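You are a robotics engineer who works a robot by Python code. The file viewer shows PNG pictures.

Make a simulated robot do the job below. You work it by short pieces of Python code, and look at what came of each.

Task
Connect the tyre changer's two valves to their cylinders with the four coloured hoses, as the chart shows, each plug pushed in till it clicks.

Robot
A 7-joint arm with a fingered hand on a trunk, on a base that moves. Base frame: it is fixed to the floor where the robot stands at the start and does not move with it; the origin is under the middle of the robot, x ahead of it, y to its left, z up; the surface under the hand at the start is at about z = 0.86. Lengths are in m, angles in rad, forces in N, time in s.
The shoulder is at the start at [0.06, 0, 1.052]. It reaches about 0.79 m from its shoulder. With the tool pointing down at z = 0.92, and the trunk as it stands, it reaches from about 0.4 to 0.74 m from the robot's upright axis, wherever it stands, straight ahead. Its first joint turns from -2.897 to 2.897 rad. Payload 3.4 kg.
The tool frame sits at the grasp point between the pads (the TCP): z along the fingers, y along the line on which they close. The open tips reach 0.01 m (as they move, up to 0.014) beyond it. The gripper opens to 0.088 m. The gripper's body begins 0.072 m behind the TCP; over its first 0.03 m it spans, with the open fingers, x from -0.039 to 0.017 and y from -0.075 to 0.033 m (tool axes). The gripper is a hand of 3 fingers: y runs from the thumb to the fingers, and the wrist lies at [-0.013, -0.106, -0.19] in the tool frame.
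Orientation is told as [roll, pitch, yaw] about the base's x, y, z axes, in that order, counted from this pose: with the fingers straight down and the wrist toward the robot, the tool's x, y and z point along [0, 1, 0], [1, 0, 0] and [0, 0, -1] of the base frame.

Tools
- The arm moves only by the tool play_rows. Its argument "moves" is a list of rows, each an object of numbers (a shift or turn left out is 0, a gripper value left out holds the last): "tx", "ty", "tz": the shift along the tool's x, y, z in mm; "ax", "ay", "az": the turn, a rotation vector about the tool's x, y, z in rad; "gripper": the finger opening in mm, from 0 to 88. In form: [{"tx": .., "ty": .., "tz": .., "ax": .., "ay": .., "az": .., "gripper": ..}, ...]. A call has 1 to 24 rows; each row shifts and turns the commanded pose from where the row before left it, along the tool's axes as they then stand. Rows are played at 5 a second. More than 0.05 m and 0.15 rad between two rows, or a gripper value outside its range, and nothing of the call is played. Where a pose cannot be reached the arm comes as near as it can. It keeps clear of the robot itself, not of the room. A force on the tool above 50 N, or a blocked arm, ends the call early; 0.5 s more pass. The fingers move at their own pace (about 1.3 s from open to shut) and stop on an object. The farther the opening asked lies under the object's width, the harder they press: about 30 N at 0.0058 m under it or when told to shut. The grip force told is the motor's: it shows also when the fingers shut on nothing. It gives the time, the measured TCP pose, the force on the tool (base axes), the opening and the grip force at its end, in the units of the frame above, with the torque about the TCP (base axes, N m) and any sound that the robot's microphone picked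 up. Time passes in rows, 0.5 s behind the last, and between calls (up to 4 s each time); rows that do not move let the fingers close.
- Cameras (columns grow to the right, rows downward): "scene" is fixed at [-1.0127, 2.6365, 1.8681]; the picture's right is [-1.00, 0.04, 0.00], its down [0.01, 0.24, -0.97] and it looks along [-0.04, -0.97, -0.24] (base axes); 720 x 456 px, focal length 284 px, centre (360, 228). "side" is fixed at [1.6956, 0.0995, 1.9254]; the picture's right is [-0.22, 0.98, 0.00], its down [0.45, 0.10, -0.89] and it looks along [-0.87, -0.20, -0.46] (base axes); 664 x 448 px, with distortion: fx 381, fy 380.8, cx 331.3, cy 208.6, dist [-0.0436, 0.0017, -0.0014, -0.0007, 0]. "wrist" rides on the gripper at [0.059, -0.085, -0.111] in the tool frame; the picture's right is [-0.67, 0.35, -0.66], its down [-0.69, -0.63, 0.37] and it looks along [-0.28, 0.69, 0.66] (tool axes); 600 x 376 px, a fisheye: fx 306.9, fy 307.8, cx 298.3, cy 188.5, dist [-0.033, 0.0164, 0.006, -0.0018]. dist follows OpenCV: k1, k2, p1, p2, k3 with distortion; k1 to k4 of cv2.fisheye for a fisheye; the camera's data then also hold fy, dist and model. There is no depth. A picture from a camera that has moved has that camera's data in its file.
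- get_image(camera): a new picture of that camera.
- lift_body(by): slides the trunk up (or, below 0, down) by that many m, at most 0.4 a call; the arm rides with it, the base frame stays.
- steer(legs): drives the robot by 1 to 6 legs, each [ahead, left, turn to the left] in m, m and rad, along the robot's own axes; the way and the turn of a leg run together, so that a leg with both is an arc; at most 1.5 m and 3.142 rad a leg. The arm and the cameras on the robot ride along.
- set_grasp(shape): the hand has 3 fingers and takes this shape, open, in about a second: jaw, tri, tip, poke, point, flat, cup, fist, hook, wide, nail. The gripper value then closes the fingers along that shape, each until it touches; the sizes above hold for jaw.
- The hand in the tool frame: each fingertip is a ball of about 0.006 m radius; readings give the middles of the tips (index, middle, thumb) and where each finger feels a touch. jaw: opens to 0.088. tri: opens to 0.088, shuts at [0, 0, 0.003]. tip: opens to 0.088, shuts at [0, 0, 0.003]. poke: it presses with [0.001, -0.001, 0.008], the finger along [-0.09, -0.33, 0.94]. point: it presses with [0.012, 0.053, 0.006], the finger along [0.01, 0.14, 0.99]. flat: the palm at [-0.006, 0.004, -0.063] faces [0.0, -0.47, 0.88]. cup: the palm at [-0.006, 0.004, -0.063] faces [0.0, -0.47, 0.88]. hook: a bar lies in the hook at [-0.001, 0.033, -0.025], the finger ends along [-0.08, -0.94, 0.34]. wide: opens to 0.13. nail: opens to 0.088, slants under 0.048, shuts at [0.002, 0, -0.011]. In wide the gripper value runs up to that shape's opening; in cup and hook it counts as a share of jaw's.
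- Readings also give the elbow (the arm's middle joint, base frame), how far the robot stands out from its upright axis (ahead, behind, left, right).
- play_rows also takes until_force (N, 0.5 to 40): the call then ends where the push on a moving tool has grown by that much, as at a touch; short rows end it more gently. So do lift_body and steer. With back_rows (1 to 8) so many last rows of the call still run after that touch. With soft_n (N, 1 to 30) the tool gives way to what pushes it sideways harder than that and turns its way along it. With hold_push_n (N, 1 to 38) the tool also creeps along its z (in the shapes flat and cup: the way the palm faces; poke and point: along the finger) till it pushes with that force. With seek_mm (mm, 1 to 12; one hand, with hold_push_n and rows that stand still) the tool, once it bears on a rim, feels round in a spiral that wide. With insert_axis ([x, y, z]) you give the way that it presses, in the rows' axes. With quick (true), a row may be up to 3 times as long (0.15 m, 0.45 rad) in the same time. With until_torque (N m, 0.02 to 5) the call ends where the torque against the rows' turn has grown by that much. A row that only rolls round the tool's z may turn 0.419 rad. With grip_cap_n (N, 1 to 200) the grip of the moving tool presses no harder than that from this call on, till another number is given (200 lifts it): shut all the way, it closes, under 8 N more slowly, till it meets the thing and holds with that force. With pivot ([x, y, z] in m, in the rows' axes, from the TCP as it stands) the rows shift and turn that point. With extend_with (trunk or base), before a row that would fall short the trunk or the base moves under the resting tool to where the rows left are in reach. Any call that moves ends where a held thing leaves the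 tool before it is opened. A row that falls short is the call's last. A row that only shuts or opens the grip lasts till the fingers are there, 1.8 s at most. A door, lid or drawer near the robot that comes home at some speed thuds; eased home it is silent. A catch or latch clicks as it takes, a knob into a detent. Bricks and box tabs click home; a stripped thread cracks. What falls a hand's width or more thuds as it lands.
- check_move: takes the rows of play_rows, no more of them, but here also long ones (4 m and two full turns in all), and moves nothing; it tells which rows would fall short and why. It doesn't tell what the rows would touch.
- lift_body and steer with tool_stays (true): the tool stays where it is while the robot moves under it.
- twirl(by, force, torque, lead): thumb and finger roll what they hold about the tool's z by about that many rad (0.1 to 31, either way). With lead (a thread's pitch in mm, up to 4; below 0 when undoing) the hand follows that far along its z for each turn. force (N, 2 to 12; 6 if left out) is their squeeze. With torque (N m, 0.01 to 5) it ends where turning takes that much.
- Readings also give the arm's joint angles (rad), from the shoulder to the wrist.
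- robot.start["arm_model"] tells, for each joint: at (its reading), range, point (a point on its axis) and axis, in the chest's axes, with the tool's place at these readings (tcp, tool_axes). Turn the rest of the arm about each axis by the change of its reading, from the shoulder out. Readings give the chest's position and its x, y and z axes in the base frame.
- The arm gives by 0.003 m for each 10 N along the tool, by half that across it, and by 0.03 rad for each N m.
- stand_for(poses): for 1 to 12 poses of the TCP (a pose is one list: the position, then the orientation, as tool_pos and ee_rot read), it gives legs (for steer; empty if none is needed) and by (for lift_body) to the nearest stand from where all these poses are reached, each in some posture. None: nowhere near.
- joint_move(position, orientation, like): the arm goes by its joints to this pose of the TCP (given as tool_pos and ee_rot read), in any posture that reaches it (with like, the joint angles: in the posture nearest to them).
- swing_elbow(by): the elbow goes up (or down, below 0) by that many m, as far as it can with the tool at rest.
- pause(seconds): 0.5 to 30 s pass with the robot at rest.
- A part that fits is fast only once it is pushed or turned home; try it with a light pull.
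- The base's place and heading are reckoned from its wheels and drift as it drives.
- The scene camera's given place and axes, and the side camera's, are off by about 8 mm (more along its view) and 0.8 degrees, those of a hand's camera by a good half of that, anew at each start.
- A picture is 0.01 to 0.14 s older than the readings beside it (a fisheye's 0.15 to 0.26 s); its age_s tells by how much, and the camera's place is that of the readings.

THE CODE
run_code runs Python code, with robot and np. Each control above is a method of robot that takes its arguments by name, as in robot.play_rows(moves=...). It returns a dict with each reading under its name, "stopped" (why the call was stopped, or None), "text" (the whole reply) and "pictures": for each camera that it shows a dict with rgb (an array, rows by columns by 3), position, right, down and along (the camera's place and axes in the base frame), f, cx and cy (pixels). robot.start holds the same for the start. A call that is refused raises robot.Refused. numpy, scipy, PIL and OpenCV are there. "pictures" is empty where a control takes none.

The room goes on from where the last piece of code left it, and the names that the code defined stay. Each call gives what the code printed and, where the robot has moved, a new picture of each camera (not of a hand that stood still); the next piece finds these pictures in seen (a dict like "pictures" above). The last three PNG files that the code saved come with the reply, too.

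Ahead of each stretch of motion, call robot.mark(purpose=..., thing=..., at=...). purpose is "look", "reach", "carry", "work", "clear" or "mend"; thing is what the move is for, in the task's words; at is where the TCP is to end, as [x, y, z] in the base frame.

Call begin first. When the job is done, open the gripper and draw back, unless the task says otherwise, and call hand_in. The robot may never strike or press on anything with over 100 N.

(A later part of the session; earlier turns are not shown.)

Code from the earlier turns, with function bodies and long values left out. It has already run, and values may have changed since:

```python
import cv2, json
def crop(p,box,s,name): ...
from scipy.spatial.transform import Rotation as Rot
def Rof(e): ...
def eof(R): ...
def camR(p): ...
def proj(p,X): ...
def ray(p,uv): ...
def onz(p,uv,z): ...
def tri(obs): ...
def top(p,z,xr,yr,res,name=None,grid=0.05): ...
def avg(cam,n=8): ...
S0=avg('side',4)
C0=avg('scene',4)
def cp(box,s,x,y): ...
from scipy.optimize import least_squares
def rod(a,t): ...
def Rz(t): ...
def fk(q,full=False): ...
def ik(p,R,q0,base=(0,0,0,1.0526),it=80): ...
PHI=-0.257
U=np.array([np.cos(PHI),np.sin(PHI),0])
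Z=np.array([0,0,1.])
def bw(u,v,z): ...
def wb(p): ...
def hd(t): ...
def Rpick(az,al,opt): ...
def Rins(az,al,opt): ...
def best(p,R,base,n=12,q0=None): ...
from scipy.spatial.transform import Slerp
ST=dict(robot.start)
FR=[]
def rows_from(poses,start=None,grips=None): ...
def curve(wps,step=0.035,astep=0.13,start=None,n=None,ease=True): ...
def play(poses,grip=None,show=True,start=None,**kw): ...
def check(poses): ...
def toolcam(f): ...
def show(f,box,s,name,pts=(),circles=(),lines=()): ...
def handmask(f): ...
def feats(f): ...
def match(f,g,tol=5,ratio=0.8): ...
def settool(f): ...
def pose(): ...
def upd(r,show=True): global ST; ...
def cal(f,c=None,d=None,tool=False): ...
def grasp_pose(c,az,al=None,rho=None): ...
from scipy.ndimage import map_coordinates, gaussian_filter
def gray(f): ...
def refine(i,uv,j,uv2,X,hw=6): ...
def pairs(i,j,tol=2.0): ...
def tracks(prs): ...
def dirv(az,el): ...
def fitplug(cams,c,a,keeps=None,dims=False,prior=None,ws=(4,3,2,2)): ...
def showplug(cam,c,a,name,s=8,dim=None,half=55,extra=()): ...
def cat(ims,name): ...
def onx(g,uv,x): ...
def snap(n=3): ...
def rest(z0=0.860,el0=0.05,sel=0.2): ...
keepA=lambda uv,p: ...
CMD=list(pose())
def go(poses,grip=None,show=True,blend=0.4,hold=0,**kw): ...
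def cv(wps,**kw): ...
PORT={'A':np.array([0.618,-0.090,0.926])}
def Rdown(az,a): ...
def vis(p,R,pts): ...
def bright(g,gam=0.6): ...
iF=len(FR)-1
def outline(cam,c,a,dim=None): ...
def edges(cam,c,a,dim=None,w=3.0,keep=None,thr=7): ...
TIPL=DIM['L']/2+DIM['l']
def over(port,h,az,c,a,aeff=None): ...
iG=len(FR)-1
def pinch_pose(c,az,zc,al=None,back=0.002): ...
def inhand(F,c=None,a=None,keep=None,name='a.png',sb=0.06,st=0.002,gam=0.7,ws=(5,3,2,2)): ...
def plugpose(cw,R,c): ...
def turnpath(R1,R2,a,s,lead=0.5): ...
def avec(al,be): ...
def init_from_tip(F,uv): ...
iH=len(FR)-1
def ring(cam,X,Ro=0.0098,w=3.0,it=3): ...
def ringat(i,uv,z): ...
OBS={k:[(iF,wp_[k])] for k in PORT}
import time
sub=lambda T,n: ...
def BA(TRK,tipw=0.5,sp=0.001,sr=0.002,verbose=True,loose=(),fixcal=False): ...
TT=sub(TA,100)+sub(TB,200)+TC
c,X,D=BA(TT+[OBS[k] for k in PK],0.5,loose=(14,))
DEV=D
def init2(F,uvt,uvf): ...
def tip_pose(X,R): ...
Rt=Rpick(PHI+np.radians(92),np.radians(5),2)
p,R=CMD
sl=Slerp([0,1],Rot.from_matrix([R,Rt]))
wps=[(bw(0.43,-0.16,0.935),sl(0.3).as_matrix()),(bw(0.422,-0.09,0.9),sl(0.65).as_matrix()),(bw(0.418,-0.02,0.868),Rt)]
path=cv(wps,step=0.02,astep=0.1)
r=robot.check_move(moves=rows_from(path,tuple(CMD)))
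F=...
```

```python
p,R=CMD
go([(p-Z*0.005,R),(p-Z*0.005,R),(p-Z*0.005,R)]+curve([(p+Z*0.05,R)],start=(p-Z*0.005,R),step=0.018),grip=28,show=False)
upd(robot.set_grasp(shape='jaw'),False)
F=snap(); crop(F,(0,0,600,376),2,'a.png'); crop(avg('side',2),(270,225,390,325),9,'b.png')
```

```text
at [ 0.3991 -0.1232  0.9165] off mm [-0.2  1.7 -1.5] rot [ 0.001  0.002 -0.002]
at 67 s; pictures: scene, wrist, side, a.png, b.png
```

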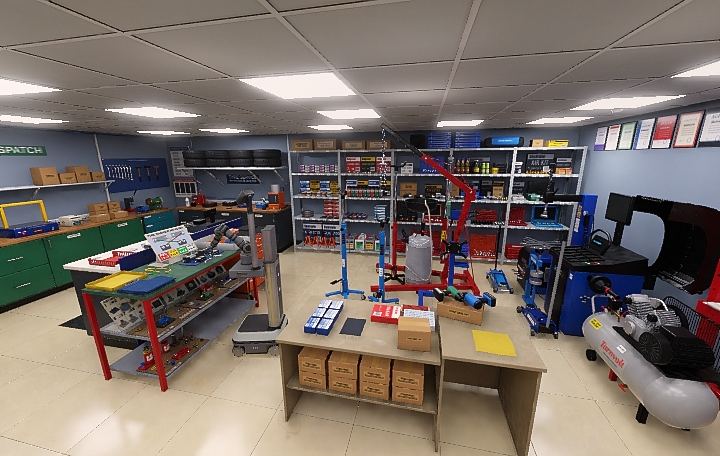

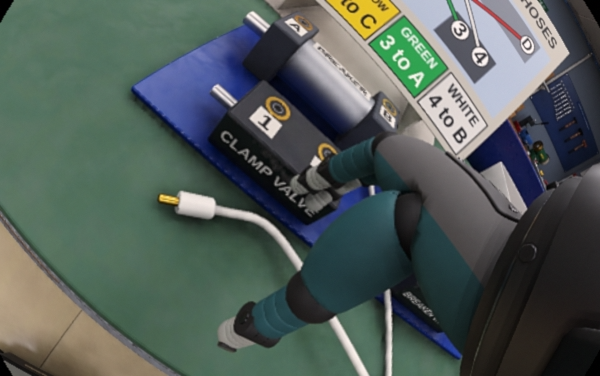

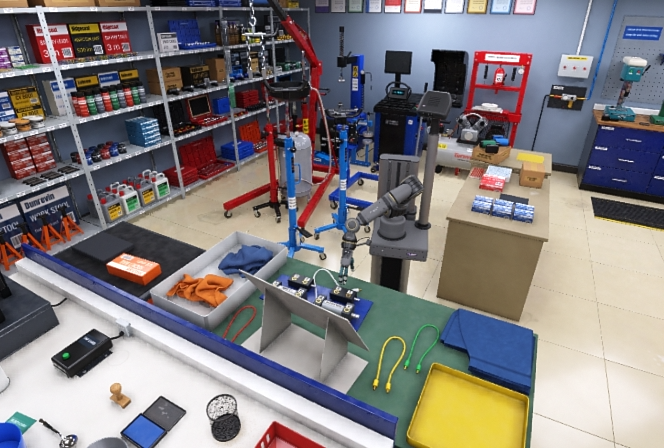

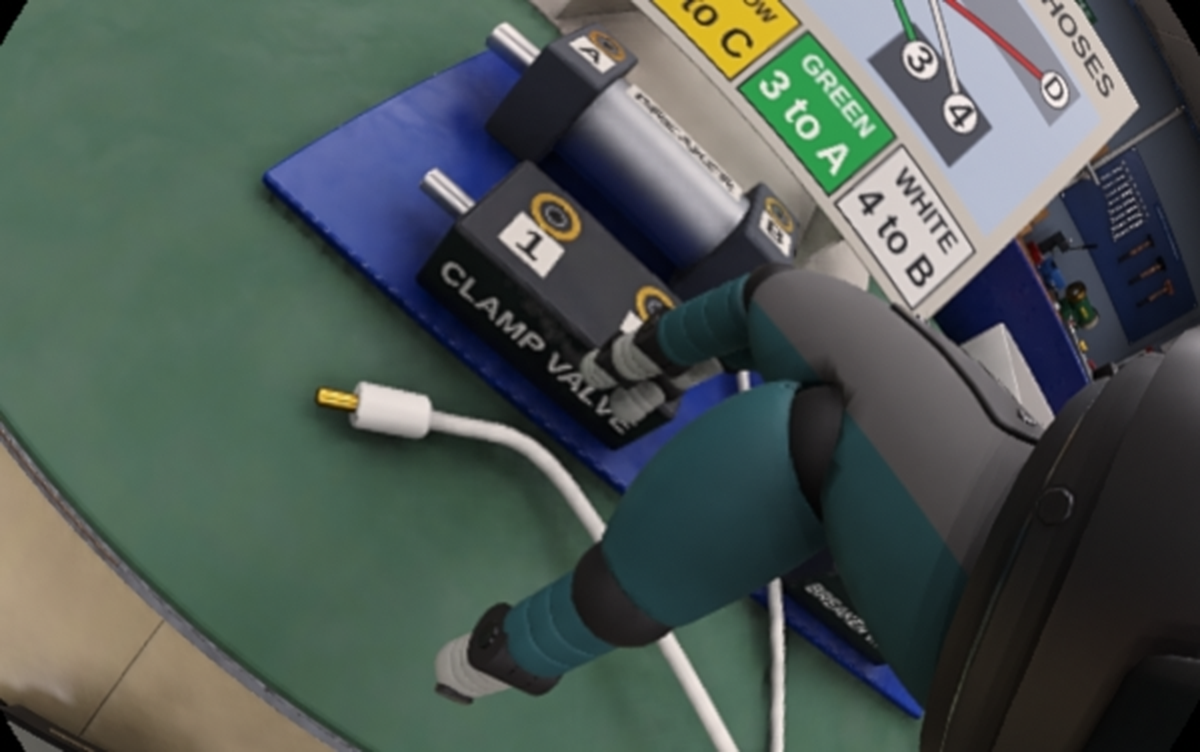

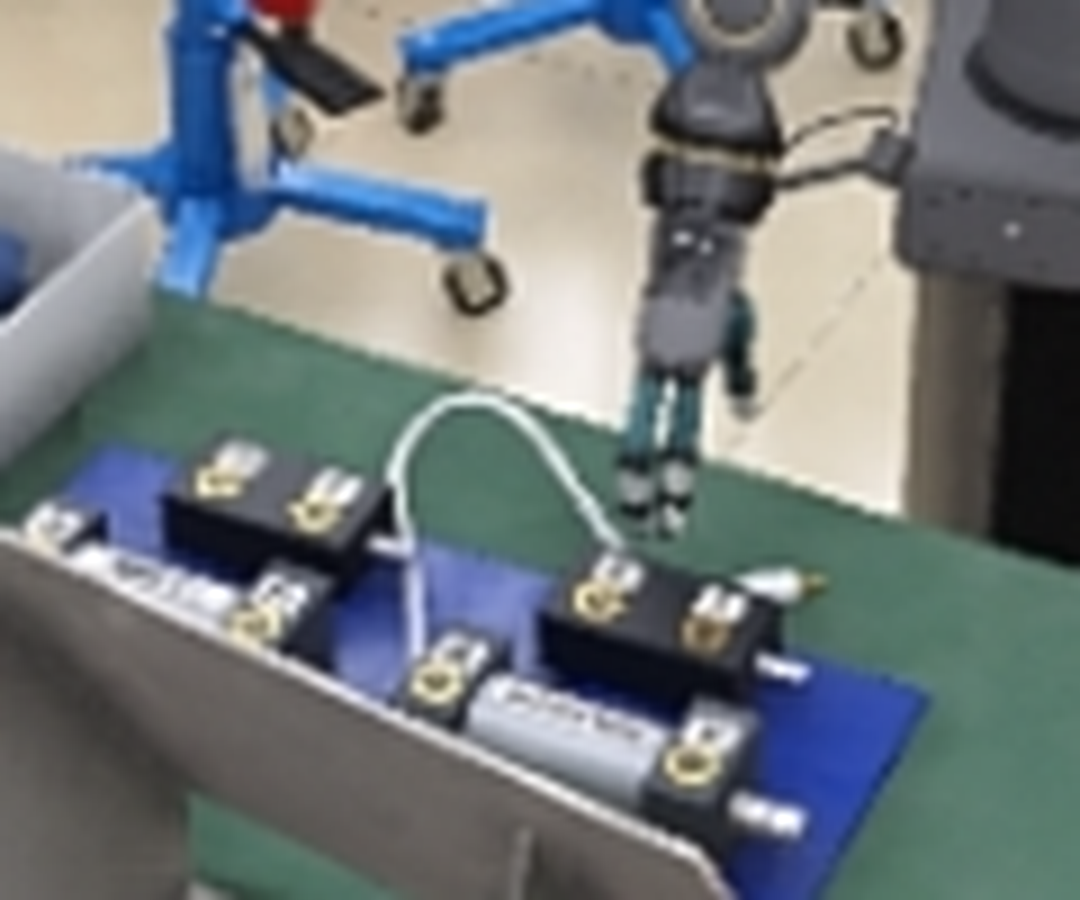

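```python
Xmap=X[:len(TT)]
MAP=[]
for t,x in zip(TT,Xmap):
    q=wb(x)
    if not (0.46<q[0]<0.95 and -0.3<q[1]<0.25 and 0.86<q[2]<1.2): continue
    ds=[ray(cal(FR[i],d=DEV[i]),uv) for i,uv in t]; ang=max(np.arccos(np.clip(a@b,-1,1)) for a in ds for b in ds)
    err=max(np.linalg.norm(proj(cal(FR[i],d=DEV[i]),x)-uv) for i,uv in t)
    if ang>0.12 and err<0.6: MAP.append((x,t))
XM=np.array([m[0] for m in MAP]); ch_=XM[(XM@U>0.72)&(XM[:,2]>0.915)]
cen=ch_.mean(0); nrm=np.linalg.svd(ch_-cen)[2][2]
for k in range(3):
    ok=np.abs((ch_-cen)@nrm)<0.003; cen=ch_[ok].mean(0); nrm=np.linalg.svd(ch_[ok]-cen)[2][2]
if nrm@U>0: nrm=-nrm
print(len(MAP),len(ch_),ok.sum(),wb(cen),wb(nrm),np.std((ch_[ok]-cen)@nrm))
CHN,CHC=nrm,cen
# add chart corners, taken on the chart's plane from the best views
for i in (iF,iG,iH,2):
    g=cal(FR[i],d=DEV[i]); pts=cv2.goodFeaturesToTrack(gray(FR[i]).astype(np.float32),300,0.03,7,mask=cv2.erode(handmask(FR[i]),np.ones((13,13),np.uint8)))[:,0]
    for uv in pts.astype(float):
        d=ray(g,uv); s=(CHC-g['position'])@CHN/(d@CHN); x=g['position']+s*d; q=wb(x)
        if s>0 and -0.185<q[1]<0.195 and 0.932<x[2]<1.13 and uv[0]<590 and uv[1]>8: MAP.append((x,[(i,uv)]))
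print(len(MAP))
BASE=np.zeros(6)   # what the wheels' reckoning is off by, as a frame deviation about the origin
def dev0(f):
    Rb=Rot.from_rotvec(BASE[3:]).as_matrix(); return np.r_[Rb@f['tp']+BASE[:3]-f['tp'],BASE[3:]]
def localize(i,win=14,extra=(),sp=0.004,sr=0.008,verbose=True):
    f=FR[i]; d=dev0(f); d00=d.copy(); hm=cv2.erode(handmask(f),np.ones((9,9),np.uint8)); G=gray(f).astype(np.float32); hw=7
    yy,xx=np.mgrid[-hw:hw+1,-hw:hw+1]; o=np.array([xx.ravel(),yy.ravel()],float)
    for rnd,w in enumerate((win,3)):
        g=cal(f,d=d); obs=[]; uvs=proj(g,np.array([m[0] for m in MAP]))
        for (x,t),uv in zip(MAP,uvs):
            if not (hw+w<uv[0]<599-hw-w and hw+w<uv[1]<375-hw-w) or not hm[int(uv[1]),int(uv[0])]: continue
            vd=(x-g['position']); rg=np.linalg.norm(vd); vd/=rg
            j,uj=max(t,key=lambda q: vd@(x-FR[q[0]]['position'])/np.linalg.norm(x-FR[q[0]]['position'])); s=cal(FR[j],d=DEV[j]); sv=x-s['position']; rs=np.linalg.norm(sv); sv/=rs
            onchart=abs((x-CHC)@CHN)<0.004
            if not onchart and sv@vd<0.93: continue
            if not 0.55<rs/rg<1.8: continue
            n=CHN if onchart else vd+sv
            def tr(q): dd=ray(g,q); return proj(s,g['position']+dd*((x-g['position'])@n)/(dd@n))
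            c0=tr(uv); A=np.array([tr(uv+[1,0])-c0,tr(uv+[0,1])-c0]).T
            sv_=np.linalg.svd(A)[1]
            if sv_[0]>2.2 or sv_[1]<0.4: continue
            T=map_coordinates(gray(FR[j]),(A@o+uj[:,None])[::-1],order=1,mode='nearest').reshape(2*hw+1,-1).astype(np.float32)
            u0,v0=int(round(uv[0])),int(round(uv[1])); C=cv2.matchTemplate(G[v0-hw-w:v0+hw+w+1,u0-hw-w:u0+hw+w+1],T,cv2.TM_CCOEFF_NORMED)
            a,b=np.unravel_index(C.argmax(),C.shape)
            if C[a,b]<0.85 or a in (0,2*w) or b in (0,2*w): continue
            gx=(C[a,b+1]-C[a,b-1])/2; gy=(C[a+1,b]-C[a-1,b])/2; H=np.array([[C[a,b+1]+C[a,b-1]-2*C[a,b],(C[a+1,b+1]+C[a-1,b-1]-C[a+1,b-1]-C[a-1,b+1])/4],[0,C[a+1,b]+C[a-1,b]-2*C[a,b]]]); H[1,0]=H[0,1]
            if np.linalg.eigvalsh(H).max()>-0.02: continue
            obs.append((x,np.array([u0+b-w,v0+a-w])-np.linalg.solve(H,[gx,gy]),0.5))
        obs+=list(extra)
        if len(obs)<3: print('too few landmarks'); DEV[i]=d00; return d00
        Xo=np.array([q[0] for q in obs]); Uo=np.array([q[1] for q in obs]); So=np.array([q[2] for q in obs])[:,None]
        for sc in ((8,3,1) if rnd==0 else (1,)):
            def res(dd):
                e=((proj(cal(f,d=dd),Xo)-Uo)/So).ravel()/sc; return np.r_[np.sign(e)*np.sqrt(2*np.log1p(e*e/2)),(dd-d00)/[sp,sp,0.001,0.002,0.002,sr]]
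            sol=least_squares(res,d,x_scale=[1e-3]*6); d=sol.x
    e=np.linalg.norm(proj(cal(f,d=d),Xo)-Uo,axis=1); sd=np.sqrt(np.diag(np.linalg.inv(sol.jac.T@sol.jac)))
    if verbose: print('localized',len(obs),'inl',(e<1).sum(),'med px',round(np.median(e),2),'dev',np.round(d*1000,1),'sd',np.round(sd*1000,1),'extra',np.round(e[len(obs)-len(extra):],1))
    DEV[i]=d; return d
def setbase(i):
    d=DEV[i]; Rb=Rot.from_rotvec([0,0,d[5]]).as_matrix(); t=FR[i]['tp']+d[:3]-Rb@FR[i]['tp']; BASE[:]=[t[0],t[1],0,0,0,d[5]]
def w2r(X):   # map -> reckoned frame
    Rb=Rot.from_rotvec(BASE[3:]).as_matrix(); return (np.asarray(X)-BASE[:3])@Rb
def r2w(X):
    Rb=Rot.from_rotvec(BASE[3:]).as_matrix(); return np.asarray(X)@Rb.T+BASE[:3]
iK=len(FR)-1; t0=time.time(); d=localize(iK); print(time.time()-t0); setbase(iK); print(BASE)
g=cal(F,d=d); show(g,(150,0,450,250),4,'a.png',pts=list(PORT.values()))
g=cal(F); c1,a1,_=fitplug([g],onz(g,(196,205),0.868),dirv(1.9,0.05),prior=rest(),ws=(6,4,2,2)); print(c1,wb(c1),a1,np.arctan2(a1[1],a1[0])); showplug(g,c1,a1,'b.png')
```

```text
466 459 449 [0.76063611 0.01609425 0.96681554] [-0.86034882  0.08919289  0.50184115] 0.0008581945986649405
787
localized 397 inl 390 med px 0.12 dev [-0.2 -1.9  1.3 -1.4  0.3 -2.1] sd [0.5 0.6 0.4 0.9 1.2 2.2] extra []
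2.3142004013061523
[ 1.51555491e-05 -1.05796178e-03  0.00000000e+00  0.00000000e+00
  0.00000000e+00 -2.10078030e-03]
fit n [57] rms px 0.32 sd mm/mrad [ 0.2  0.1  0.3 17.5 35.2]
[ 0.42502299 -0.08420307  0.86694644] [0.43246666 0.02659486 0.86694644] [-0.33550276  0.94203149  0.00381819] 1.9129377950146698
at 67 s; pictures: a.png, b.png
```

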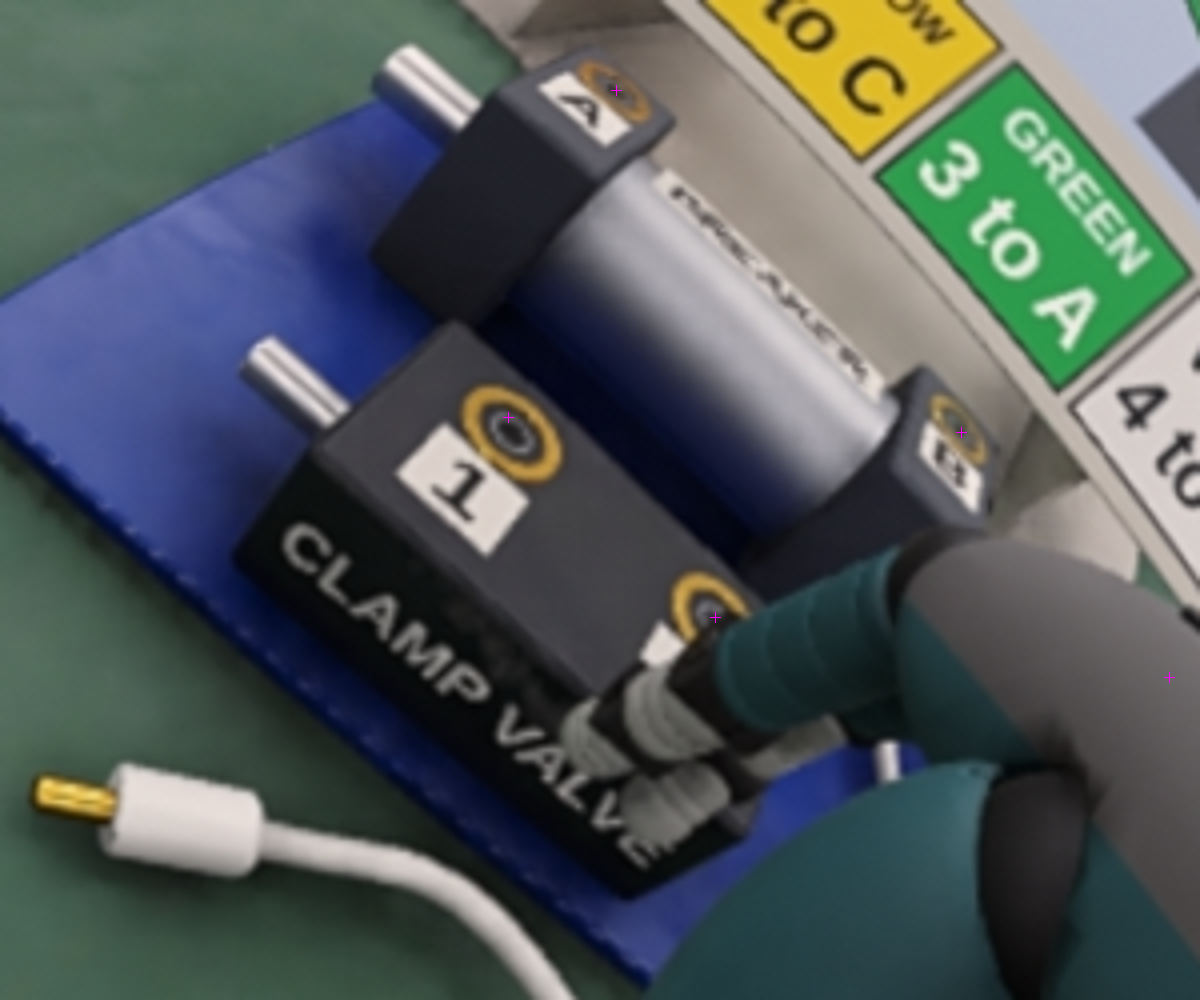

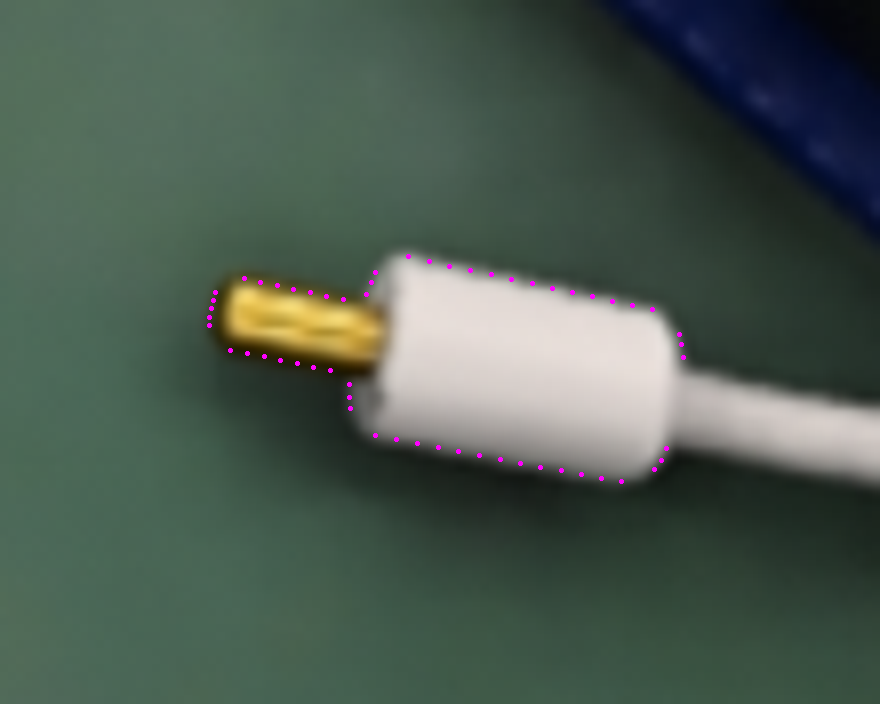

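```python
g=cal(FR[iK],d=DEV[iK]); q1,Ro,n=ring(g,onz(g,cp((150,0),4,511,434),0.906),0.0112); OBS['1'].append((iK,q1))
X1,e=tri([(cal(FR[i],d=DEV[i]),uv) for i,uv in OBS['1']]); print(X1,e,wb(X1)); PORT['1']=X1
def leg_to(u,v,h=PHI):
    x,y,h0=ST['robot x, y, heading']; t=w2r(bw(u,v,0)); th=h-BASE[5]-h0
    d=Rz(-(h0+th/2))@np.array([t[0]-x,t[1]-y,0])/np.sinc(th/2/np.pi); return [float(d[0]),float(d[1]),float(th)]
def basenow():
    x,y,h=ST['robot x, y, heading']; return (x,y,h,ST['chest position'][2])
robot.mark(purpose='mend',thing='white hose: stand so that its plug and port 4 are both in reach',at=c1.tolist())
L=leg_to(-0.09,-0.17); print(L)
upd(robot.steer(legs=[L],tool_stays=True))
F=snap(); CMD[:]=pose(); iK=len(FR)-1; localize(iK,win=25); setbase(iK); print(BASE)
g=cal(F); c1,a1,_=fitplug([g],w2r(c1),a1,prior=rest(),ws=(8,4,2,2)); print(c1,wb(c1),a1,np.arctan2(a1[1],a1[0])); showplug(g,c1,a1,'b.png')
```

```text
[ 0.50592539 -0.10437529  0.90532319] [array([-0., -0.]), array([ 0., -0.])] [0.51583935 0.02764895 0.90532319]
[-0.01112162423644273, -0.16941908956108803, -0.26089921969984364]
time_s: 71.2
tool_pos: [0.4001, -0.1266, 0.9172]
ee_rot: [0.08, 0.003, -0.225]
contact_force: [-0.8, 0.2, 0.0]
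moment: [-0.01, 0.0, 0.02]
finger_gap: 0.083
grasp_force: 0.1
fingertips: [[0.0046, 0.0504, 0.0023], [-0.0093, 0.0498, 0.003], [0.0009, -0.0498, 0.0006]]
joint angles: [1.742, -0.782, 1.845, 2.011, -1.721, -0.546, 2.429]
elbow: [0.0373, 0.0012, 1.2319]
robot x, y, heading: [-0.1292, -0.1436, -0.258]
chest position: [-0.1298, -0.1417, 1.0539]
localized 405 inl 398 med px 0.12 dev [-0.6  0.9  0.8 -1.3  1.6  0.6] sd [0.4 0.6 0.4 0.9 1.2 2.2] extra []
[-0.00071424  0.00069895  0.          0.          0.          0.00062339]
fit n [57] rms px 0.39 sd mm/mrad [ 0.2  0.1  0.3 11.3 20.5]
[ 0.4240275  -0.08686486  0.87035035] [0.43218044 0.02376746 0.87035035] [-0.16531091  0.93070468 -0.32628376] 1.746582113302123
at 71 s; pictures: scene, wrist, side, b.png
```

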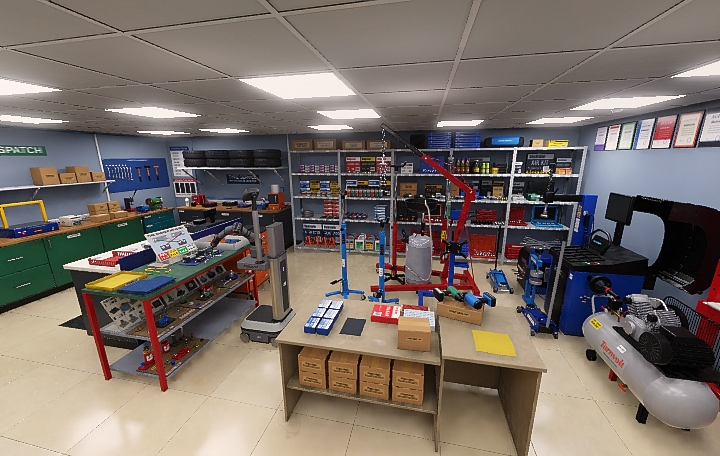

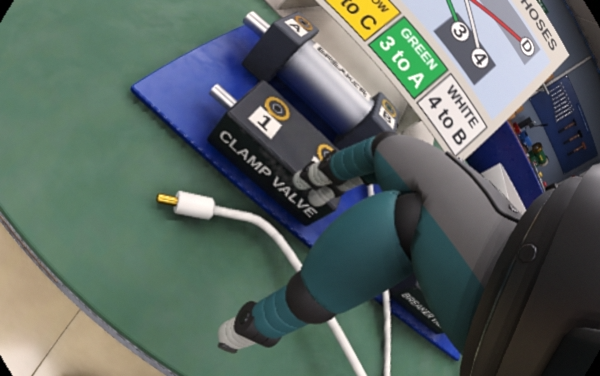

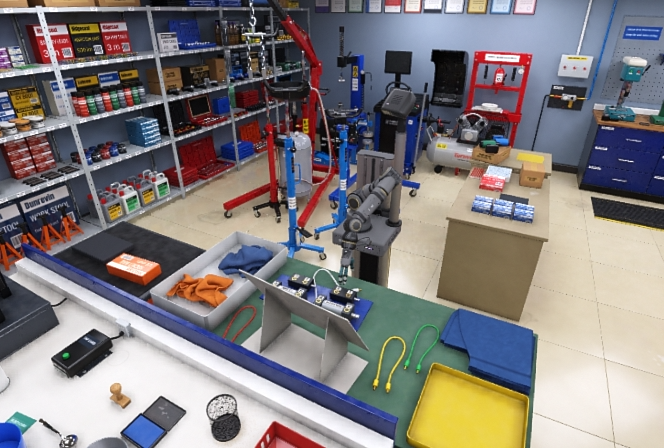

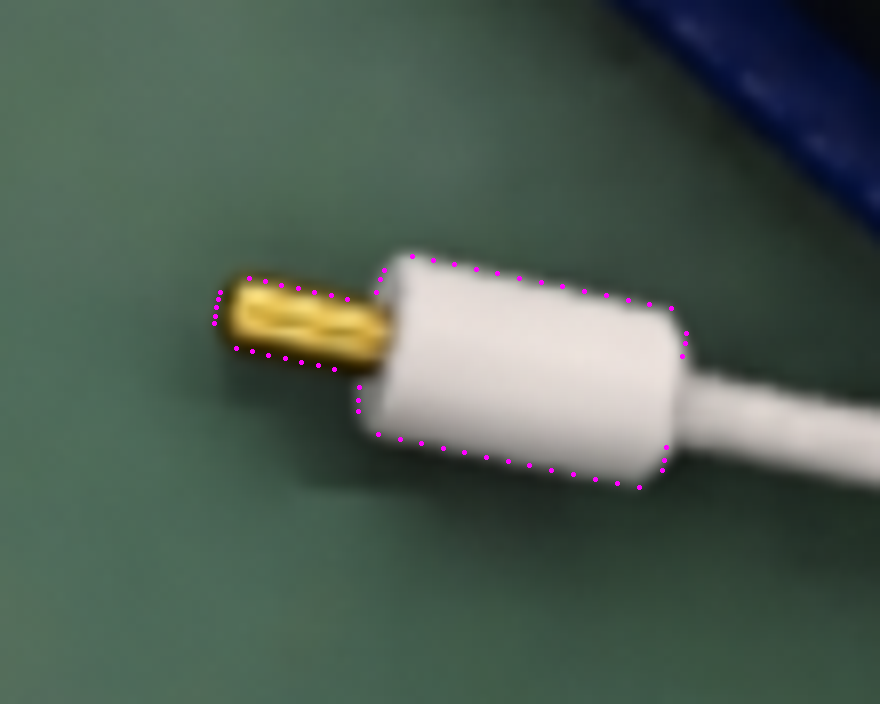

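```python
def rest(z0=0.860,el0=0.04,sel=0.04):
    return lambda c,a:np.array([(c[2]-(z0+0.007*np.sqrt(1-a[2]**2)+0.012*np.sqrt(a[2]**2+1e-4)))/0.0004,(a[2]-el0)/sel])
c1,a1,_=fitplug([g],onz(g,proj(g,c1),0.8673),dirv(1.91,0.03),prior=rest(),ws=(3,2,2)); print(c1,a1,np.arctan2(a1[1],a1[0]))
GP=np.array([0.0004,0.0,0.0035]); AL=np.radians(13); RHO=np.radians(3.5)
pg,Rg=grasp_pose(c1,np.arctan2(a1[1],a1[0])); print(pg)
path=cv([(pg+Z*0.018,Rg)],step=0.012,astep=0.1,n=7)
r=robot.check_move(moves=rows_from(path+[(pg,Rg)],tuple(CMD))); print(r['text'])
go(path,grip=23,hold=1,grip_cap_n=200)
F=snap(); g=cal(F); c1,a1,_=fitplug([g],c1,a1,keeps=[lambda uv,p: uv[1]<262 and uv[0]<262 or p in (1,2)],prior=rest()); print(c1,a1,np.arctan2(a1[1],a1[0])); showplug(g,c1,a1,'b.png')
```

```text
fit n [57] rms px 0.31 sd mm/mrad [ 0.2  0.1  0.4 13.5 26.6]
[ 0.42581243 -0.08706129  0.86696491] [-0.34072574  0.94003082  0.01574901] 1.9185300016687086
[ 0.42602297 -0.08823699  0.87027903]
every row is in reach
fingertips at the last pose, as now bent (base frame): [[0.471, -0.066, 0.872], [0.475, -0.078, 0.868], [0.379, -0.105, 0.866]]
time_s: 73.1
contact_force: [-0.2, 0.0, 0.6]
moment: [0.02, 0.01, 0.02]
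finger_gap: 0.0219
grasp_force: 0.0
fingertips: [[0.0051, 0.0169, 0.0029], [-0.0086, 0.0171, 0.0026], [0.0005, -0.0168, 0.0023]]
joint angles: [2.152, -0.822, 2.157, 1.822, -1.398, -0.927, 1.693]
elbow: [0.0998, -0.0422, 1.221]
at [ 0.4249 -0.0877  0.8864] off mm [-1.1  0.6 -1.9] rot [-0.001  0.001 -0.003]
fit n [30] rms px 0.38 sd mm/mrad [ 0.3  0.1  0.4 14.8 18.4]
[ 0.4231726  -0.08664894  0.86746406] [-0.29254701  0.95597952 -0.02279032] 1.8677651043960153
at 73 s; pictures: scene, wrist, side, b.png
```

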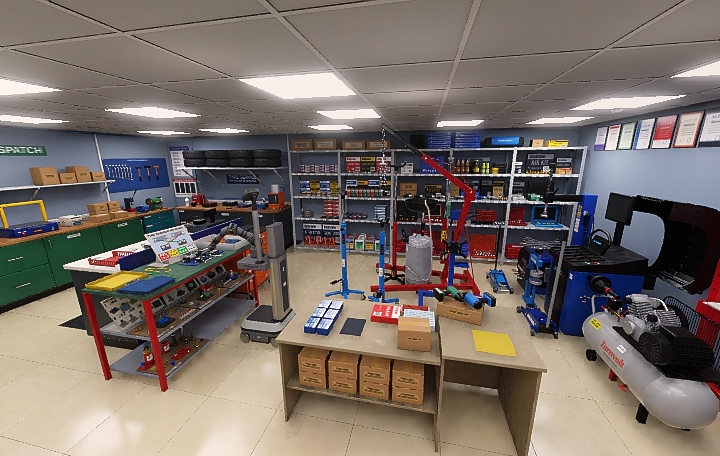

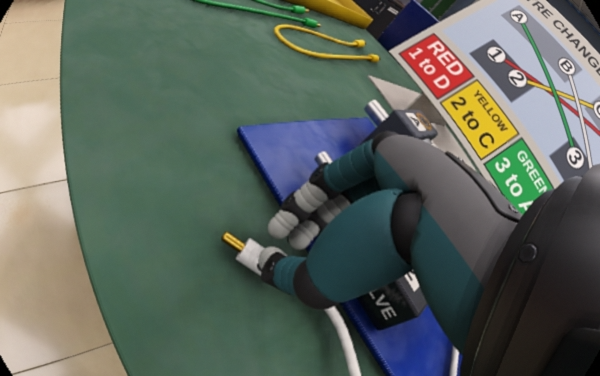

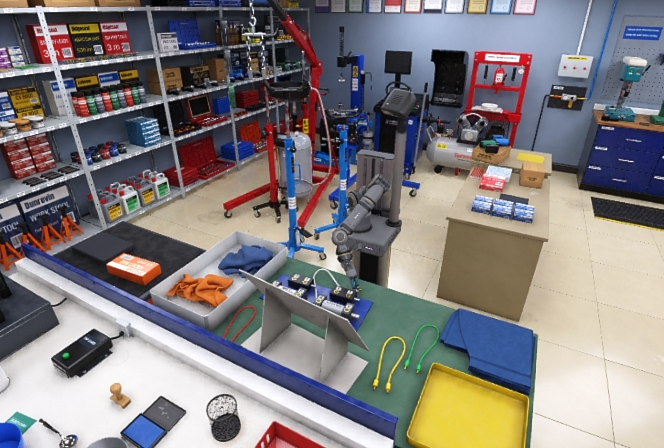

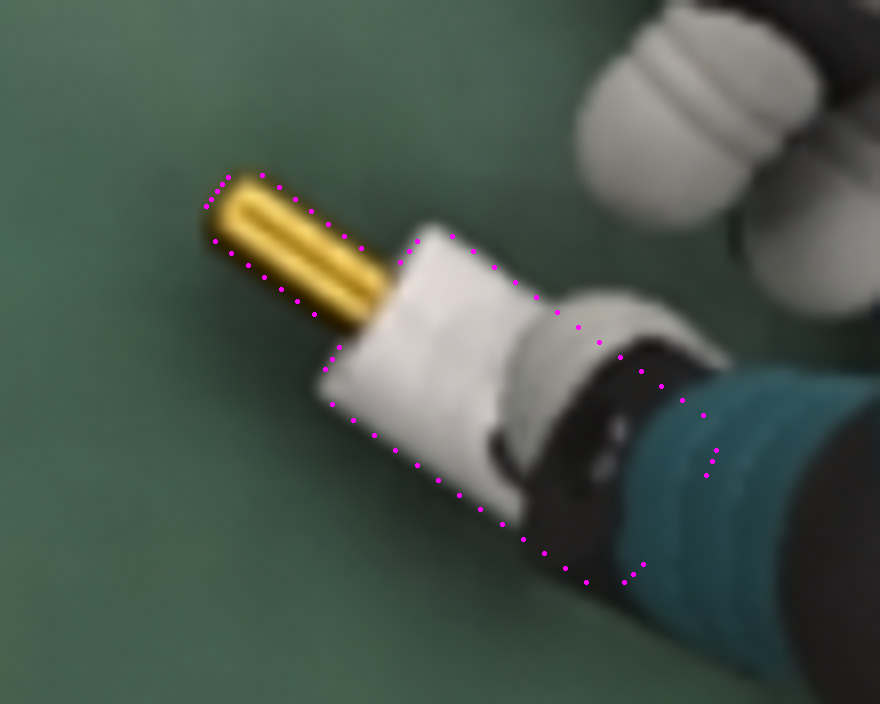

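```python
def tips_world(F): return [np.round(F['tp']+F['tR']@np.array(t),4).tolist() for t in F['st']['fingertips']]
pg,Rg=grasp_pose(c1,1.89); CMD[:]=pose()
go(cv([(pg+Z*0.006,Rg),(pg-Z*0.003,Rg)],step=0.005,ease=False),until_force=2.5)
F=snap(); g=cal(F); print(tips_world(F))
c1,a1,_=fitplug([g],c1,a1,keeps=[lambda uv,p: uv[1]<262],prior=rest()); p,R=pose(); print(c1,'tool',R.T@(c1-p)*1000,R.T@a1); showplug(g,c1,a1,'b.png')
```

```text
time_s: 74.4
contact_force: [0.0, 0.6, 0.3]
moment: [-0.01, -0.04, -0.01]
finger_gap: 0.0221
grasp_force: 0.1
fingertips: [[0.0052, 0.018, 0.0025], [-0.0086, 0.0171, 0.0026], [-0.0001, -0.0179, 0.0031]]
touch: [-, [-0.0131, 0.0443, -0.0222], -]
joint angles: [2.147, -0.831, 2.161, 1.836, -1.368, -0.916, 1.677]
elbow: [0.1003, -0.0422, 1.216]
stopped in row 4: the force on the tool changed by as much as was asked; the commanded pose now lies on the row's line, as far along as the tool got
at [ 0.4237 -0.088   0.8823] off mm [ 0.3 -0.2 14.5] rot [-0.003 -0.002  0.011]
[[0.4389, -0.0768, 0.8821], [0.4426, -0.0897, 0.8789], [0.4068, -0.0932, 0.8782]]
fit n [44] rms px 0.33 sd mm/mrad [ 0.3  0.1  0.4 12.9 17.2]
[ 0.42560124 -0.08756376  0.86796974] tool [-3.42285838  1.06573952 14.02316093] [0.95969623 0.02947669 0.27948932]
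at 74 s; pictures: scene, wrist, side, b.png
```

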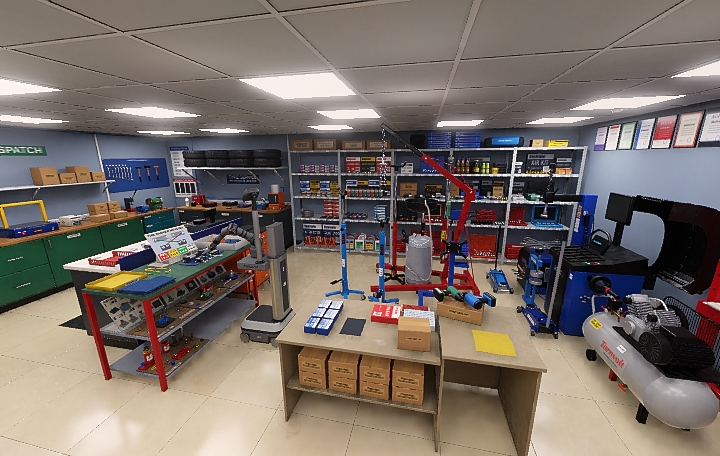

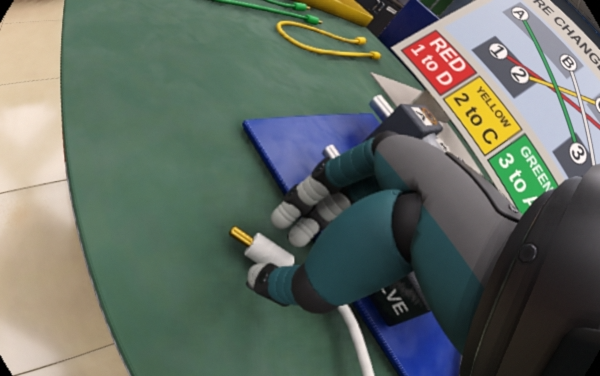

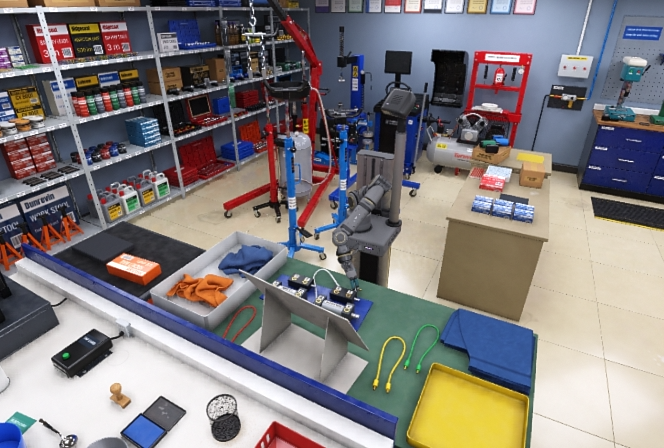

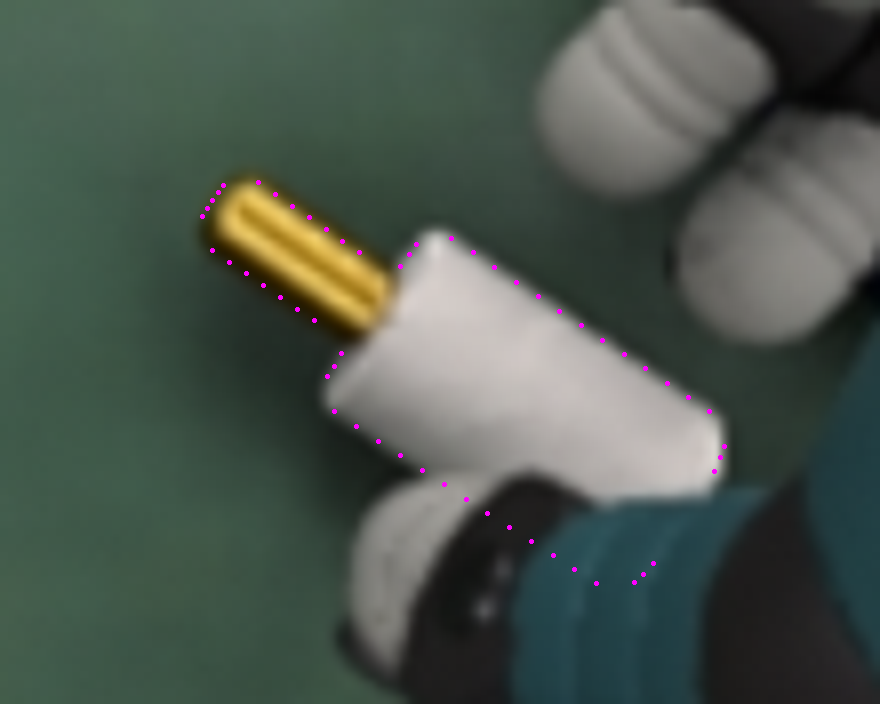

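```python
pg,Rg=grasp_pose(np.array([c1[0],c1[1],0.8672]),1.9); yv=hd(1.9-np.pi/2); CMD[:]=pose(); p,R=CMD
go(cv([(np.array([*(pg-yv*0.006)[:2],p[2]-0.001]),Rg),(pg-yv*0.009+Z*0.005,Rg),(pg-yv*0.0105-Z*0.003,Rg)],step=0.003,ease=False),until_force=3)
F=snap(); g=cal(F); print(tips_world(F))
c1,a1,_=fitplug([g],c1-yv*0.005,a1,keeps=[lambda uv,p: uv[1]<262],prior=rest(),ws=(7,4,2,2)); p,R=pose(); print(c1,'tool',R.T@(c1-p)*1000,R.T@a1); showplug(g,c1,a1,'b.png')
```

```text
time_s: 76.4
contact_force: [-0.5, 0.9, 0.3]
moment: [-0.01, -0.02, 0.02]
finger_gap: 0.0243
grasp_force: 0.1
fingertips: [[0.0052, 0.018, 0.0025], [-0.0088, 0.0185, 0.0026], [0.0005, -0.0176, 0.002]]
touch: [-, -, [-0.0051, -0.0197, 0.0087]]
joint angles: [2.154, -0.838, 2.169, 1.873, -1.326, -0.922, 1.63]
elbow: [0.1025, -0.0429, 1.2149]
stopped in row 7: the force on the tool changed by as much as was asked; the commanded pose now lies on the row's line, as far along as the tool got
at [ 0.4175 -0.092   0.8718] off mm [1.6 0.2 4.3] rot [ 0.004 -0.001 -0.007]
[[0.4328, -0.0809, 0.8717], [0.4378, -0.0936, 0.8685], [0.4006, -0.0966, 0.8689]]
fit n [57] rms px 0.28 sd mm/mrad [ 0.3  0.1  0.3 14.1 17.9]
[ 0.42103031 -0.08509506  0.86779589] tool [4.27190241 5.28389279 5.49721406] [ 0.96398385 -0.05406969  0.26040663]
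at 76 s; pictures: scene, wrist, side, b.png
```

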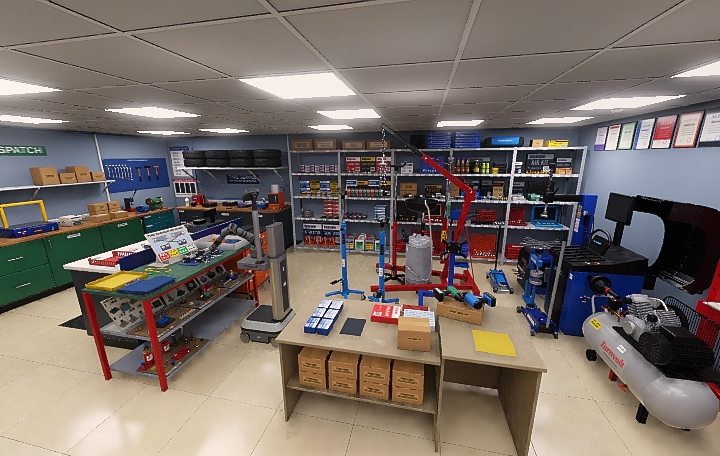

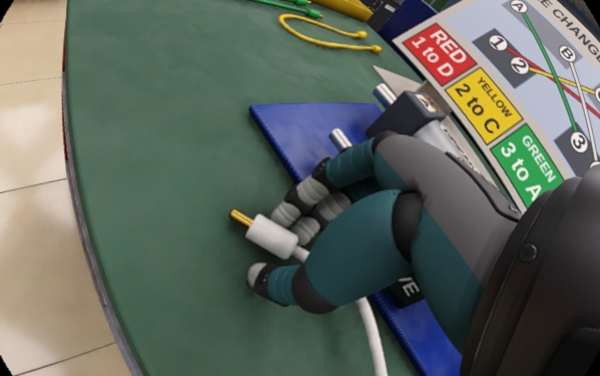

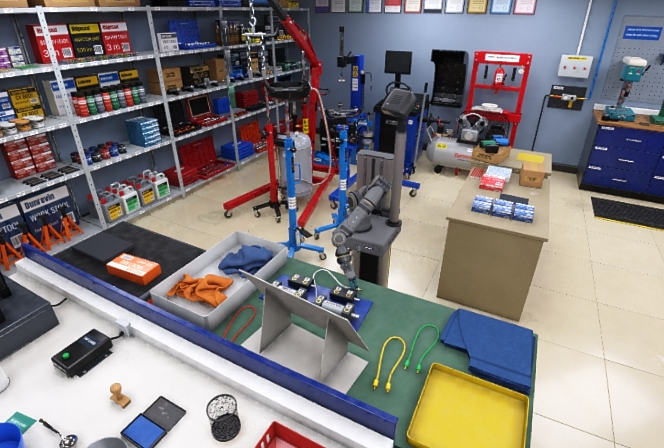

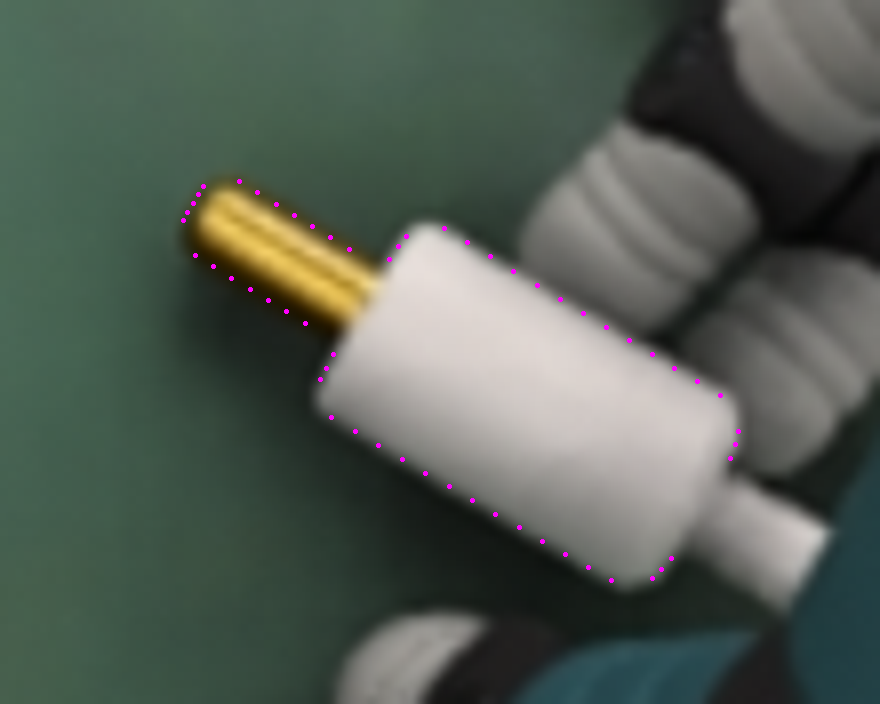

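```python
CMD[:]=pose(); p,R=CMD; ah_=a1.copy(); ah_[2]=0
go([(p+ah_*0.0025+yv*0.001+Z*0.0005,R),(p+ah_*0.0048+yv*0.001,R)],show=False)
p,R=CMD
go([(p,R)]*6,grip=[23,23,23,0,0,0],hold_push_n=3,grip_cap_n=10)
F=snap(); print(tips_world(F))
def inhand(F,c=None,a=None,keep=None,name='a.png',sb=0.06,st=0.0025,gam=0.7,ws=(5,3,2,2)):
    g=bright(cal(F,tool=True),gam); tc=[np.array(t) for t in F['st'].get('touch',[]) if t is not None and len(t)==3]
    ft=np.array(F['st']['fingertips']); m=((ft[0]+ft[1])/2+ft[2])/2
    if c is None: c=m+[0.001,0,0.002]; a=avec(13,0)
    th=proj(g,ft[2])
    kp=keep or (lambda uv,p: not(np.linalg.norm(uv-th)<17 or (uv[0]>th[0] and uv[1]>th[1]-11)))
    def pr(c,a):
        d=m-c; d=d-(d@a)*a; return np.r_[d/[st,0.0008,st],a[1]/sb]
    c,a,_=fitplug([g],c,a,keeps=[kp],prior=pr,ws=ws)
    n=np.array([-a[2],0,a[0]])
    print('in hand c',np.round(c*1000,1),'alpha',round(np.degrees(np.arctan2(a[2],a[0])),1),'beta',round(np.degrees(np.arcsin(a[1])),1),'tip',np.round((c+a*TIPL)*1000,1),'outward of I,M,T',np.round((c-ft)@n*1000,1),'along',np.round((ft-c)@a*1000,1))
    if name: showplug(g,c,a,name,s=8,half=50,extra=tc)
    return c,a
ch,ah=inhand(F)
```

```text
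at [ 0.4164 -0.0879  0.8718] off mm [-0.2 -0.7 -0.1] rot [ 0.001 -0.    -0.001]
time_s: 79.2
contact_force: [0.5, 0.6, 2.1]
mean force: [0.68, 0.15, 2.72]
moment: [0.03, -0.06, -0.02]
finger_gap: 0.0121
grasp_force: 10.8
fingertips: [[0.0053, 0.0111, 0.0029], [-0.009, 0.0092, 0.0028], [0.0003, -0.0114, 0.0024]]
touch: [[0.0055, 0.0072, 0.003], [-0.0117, 0.0073, 0.0046], [-0.0003, -0.0071, 0.0008]]
joint angles: [2.14, -0.836, 2.171, 1.878, -1.318, -0.913, 1.628]
elbow: [0.0967, -0.0412, 1.2137]
at [ 0.4172 -0.0881  0.8718] off mm [ 0.6 -0.7 -0. ] rot [ 0.003 -0.003  0.   ]
[[0.426, -0.0791, 0.8709], [0.4288, -0.0928, 0.8676], [0.4063, -0.0909, 0.8687]]
fit n [42] rms px 0.31 sd mm/mrad [ 0.2  0.4  0.6 19.7 33.1]
in hand c [ 0.6 -0.7  2.4] alpha 12.4 beta -4.9 tip [25.  -2.8  7.7] outward of I,M,T [ 0.5 -2.5 -0.1] along [  3.6 -10.1   0.6]
at 79 s; pictures: scene, wrist, side, a.png
```

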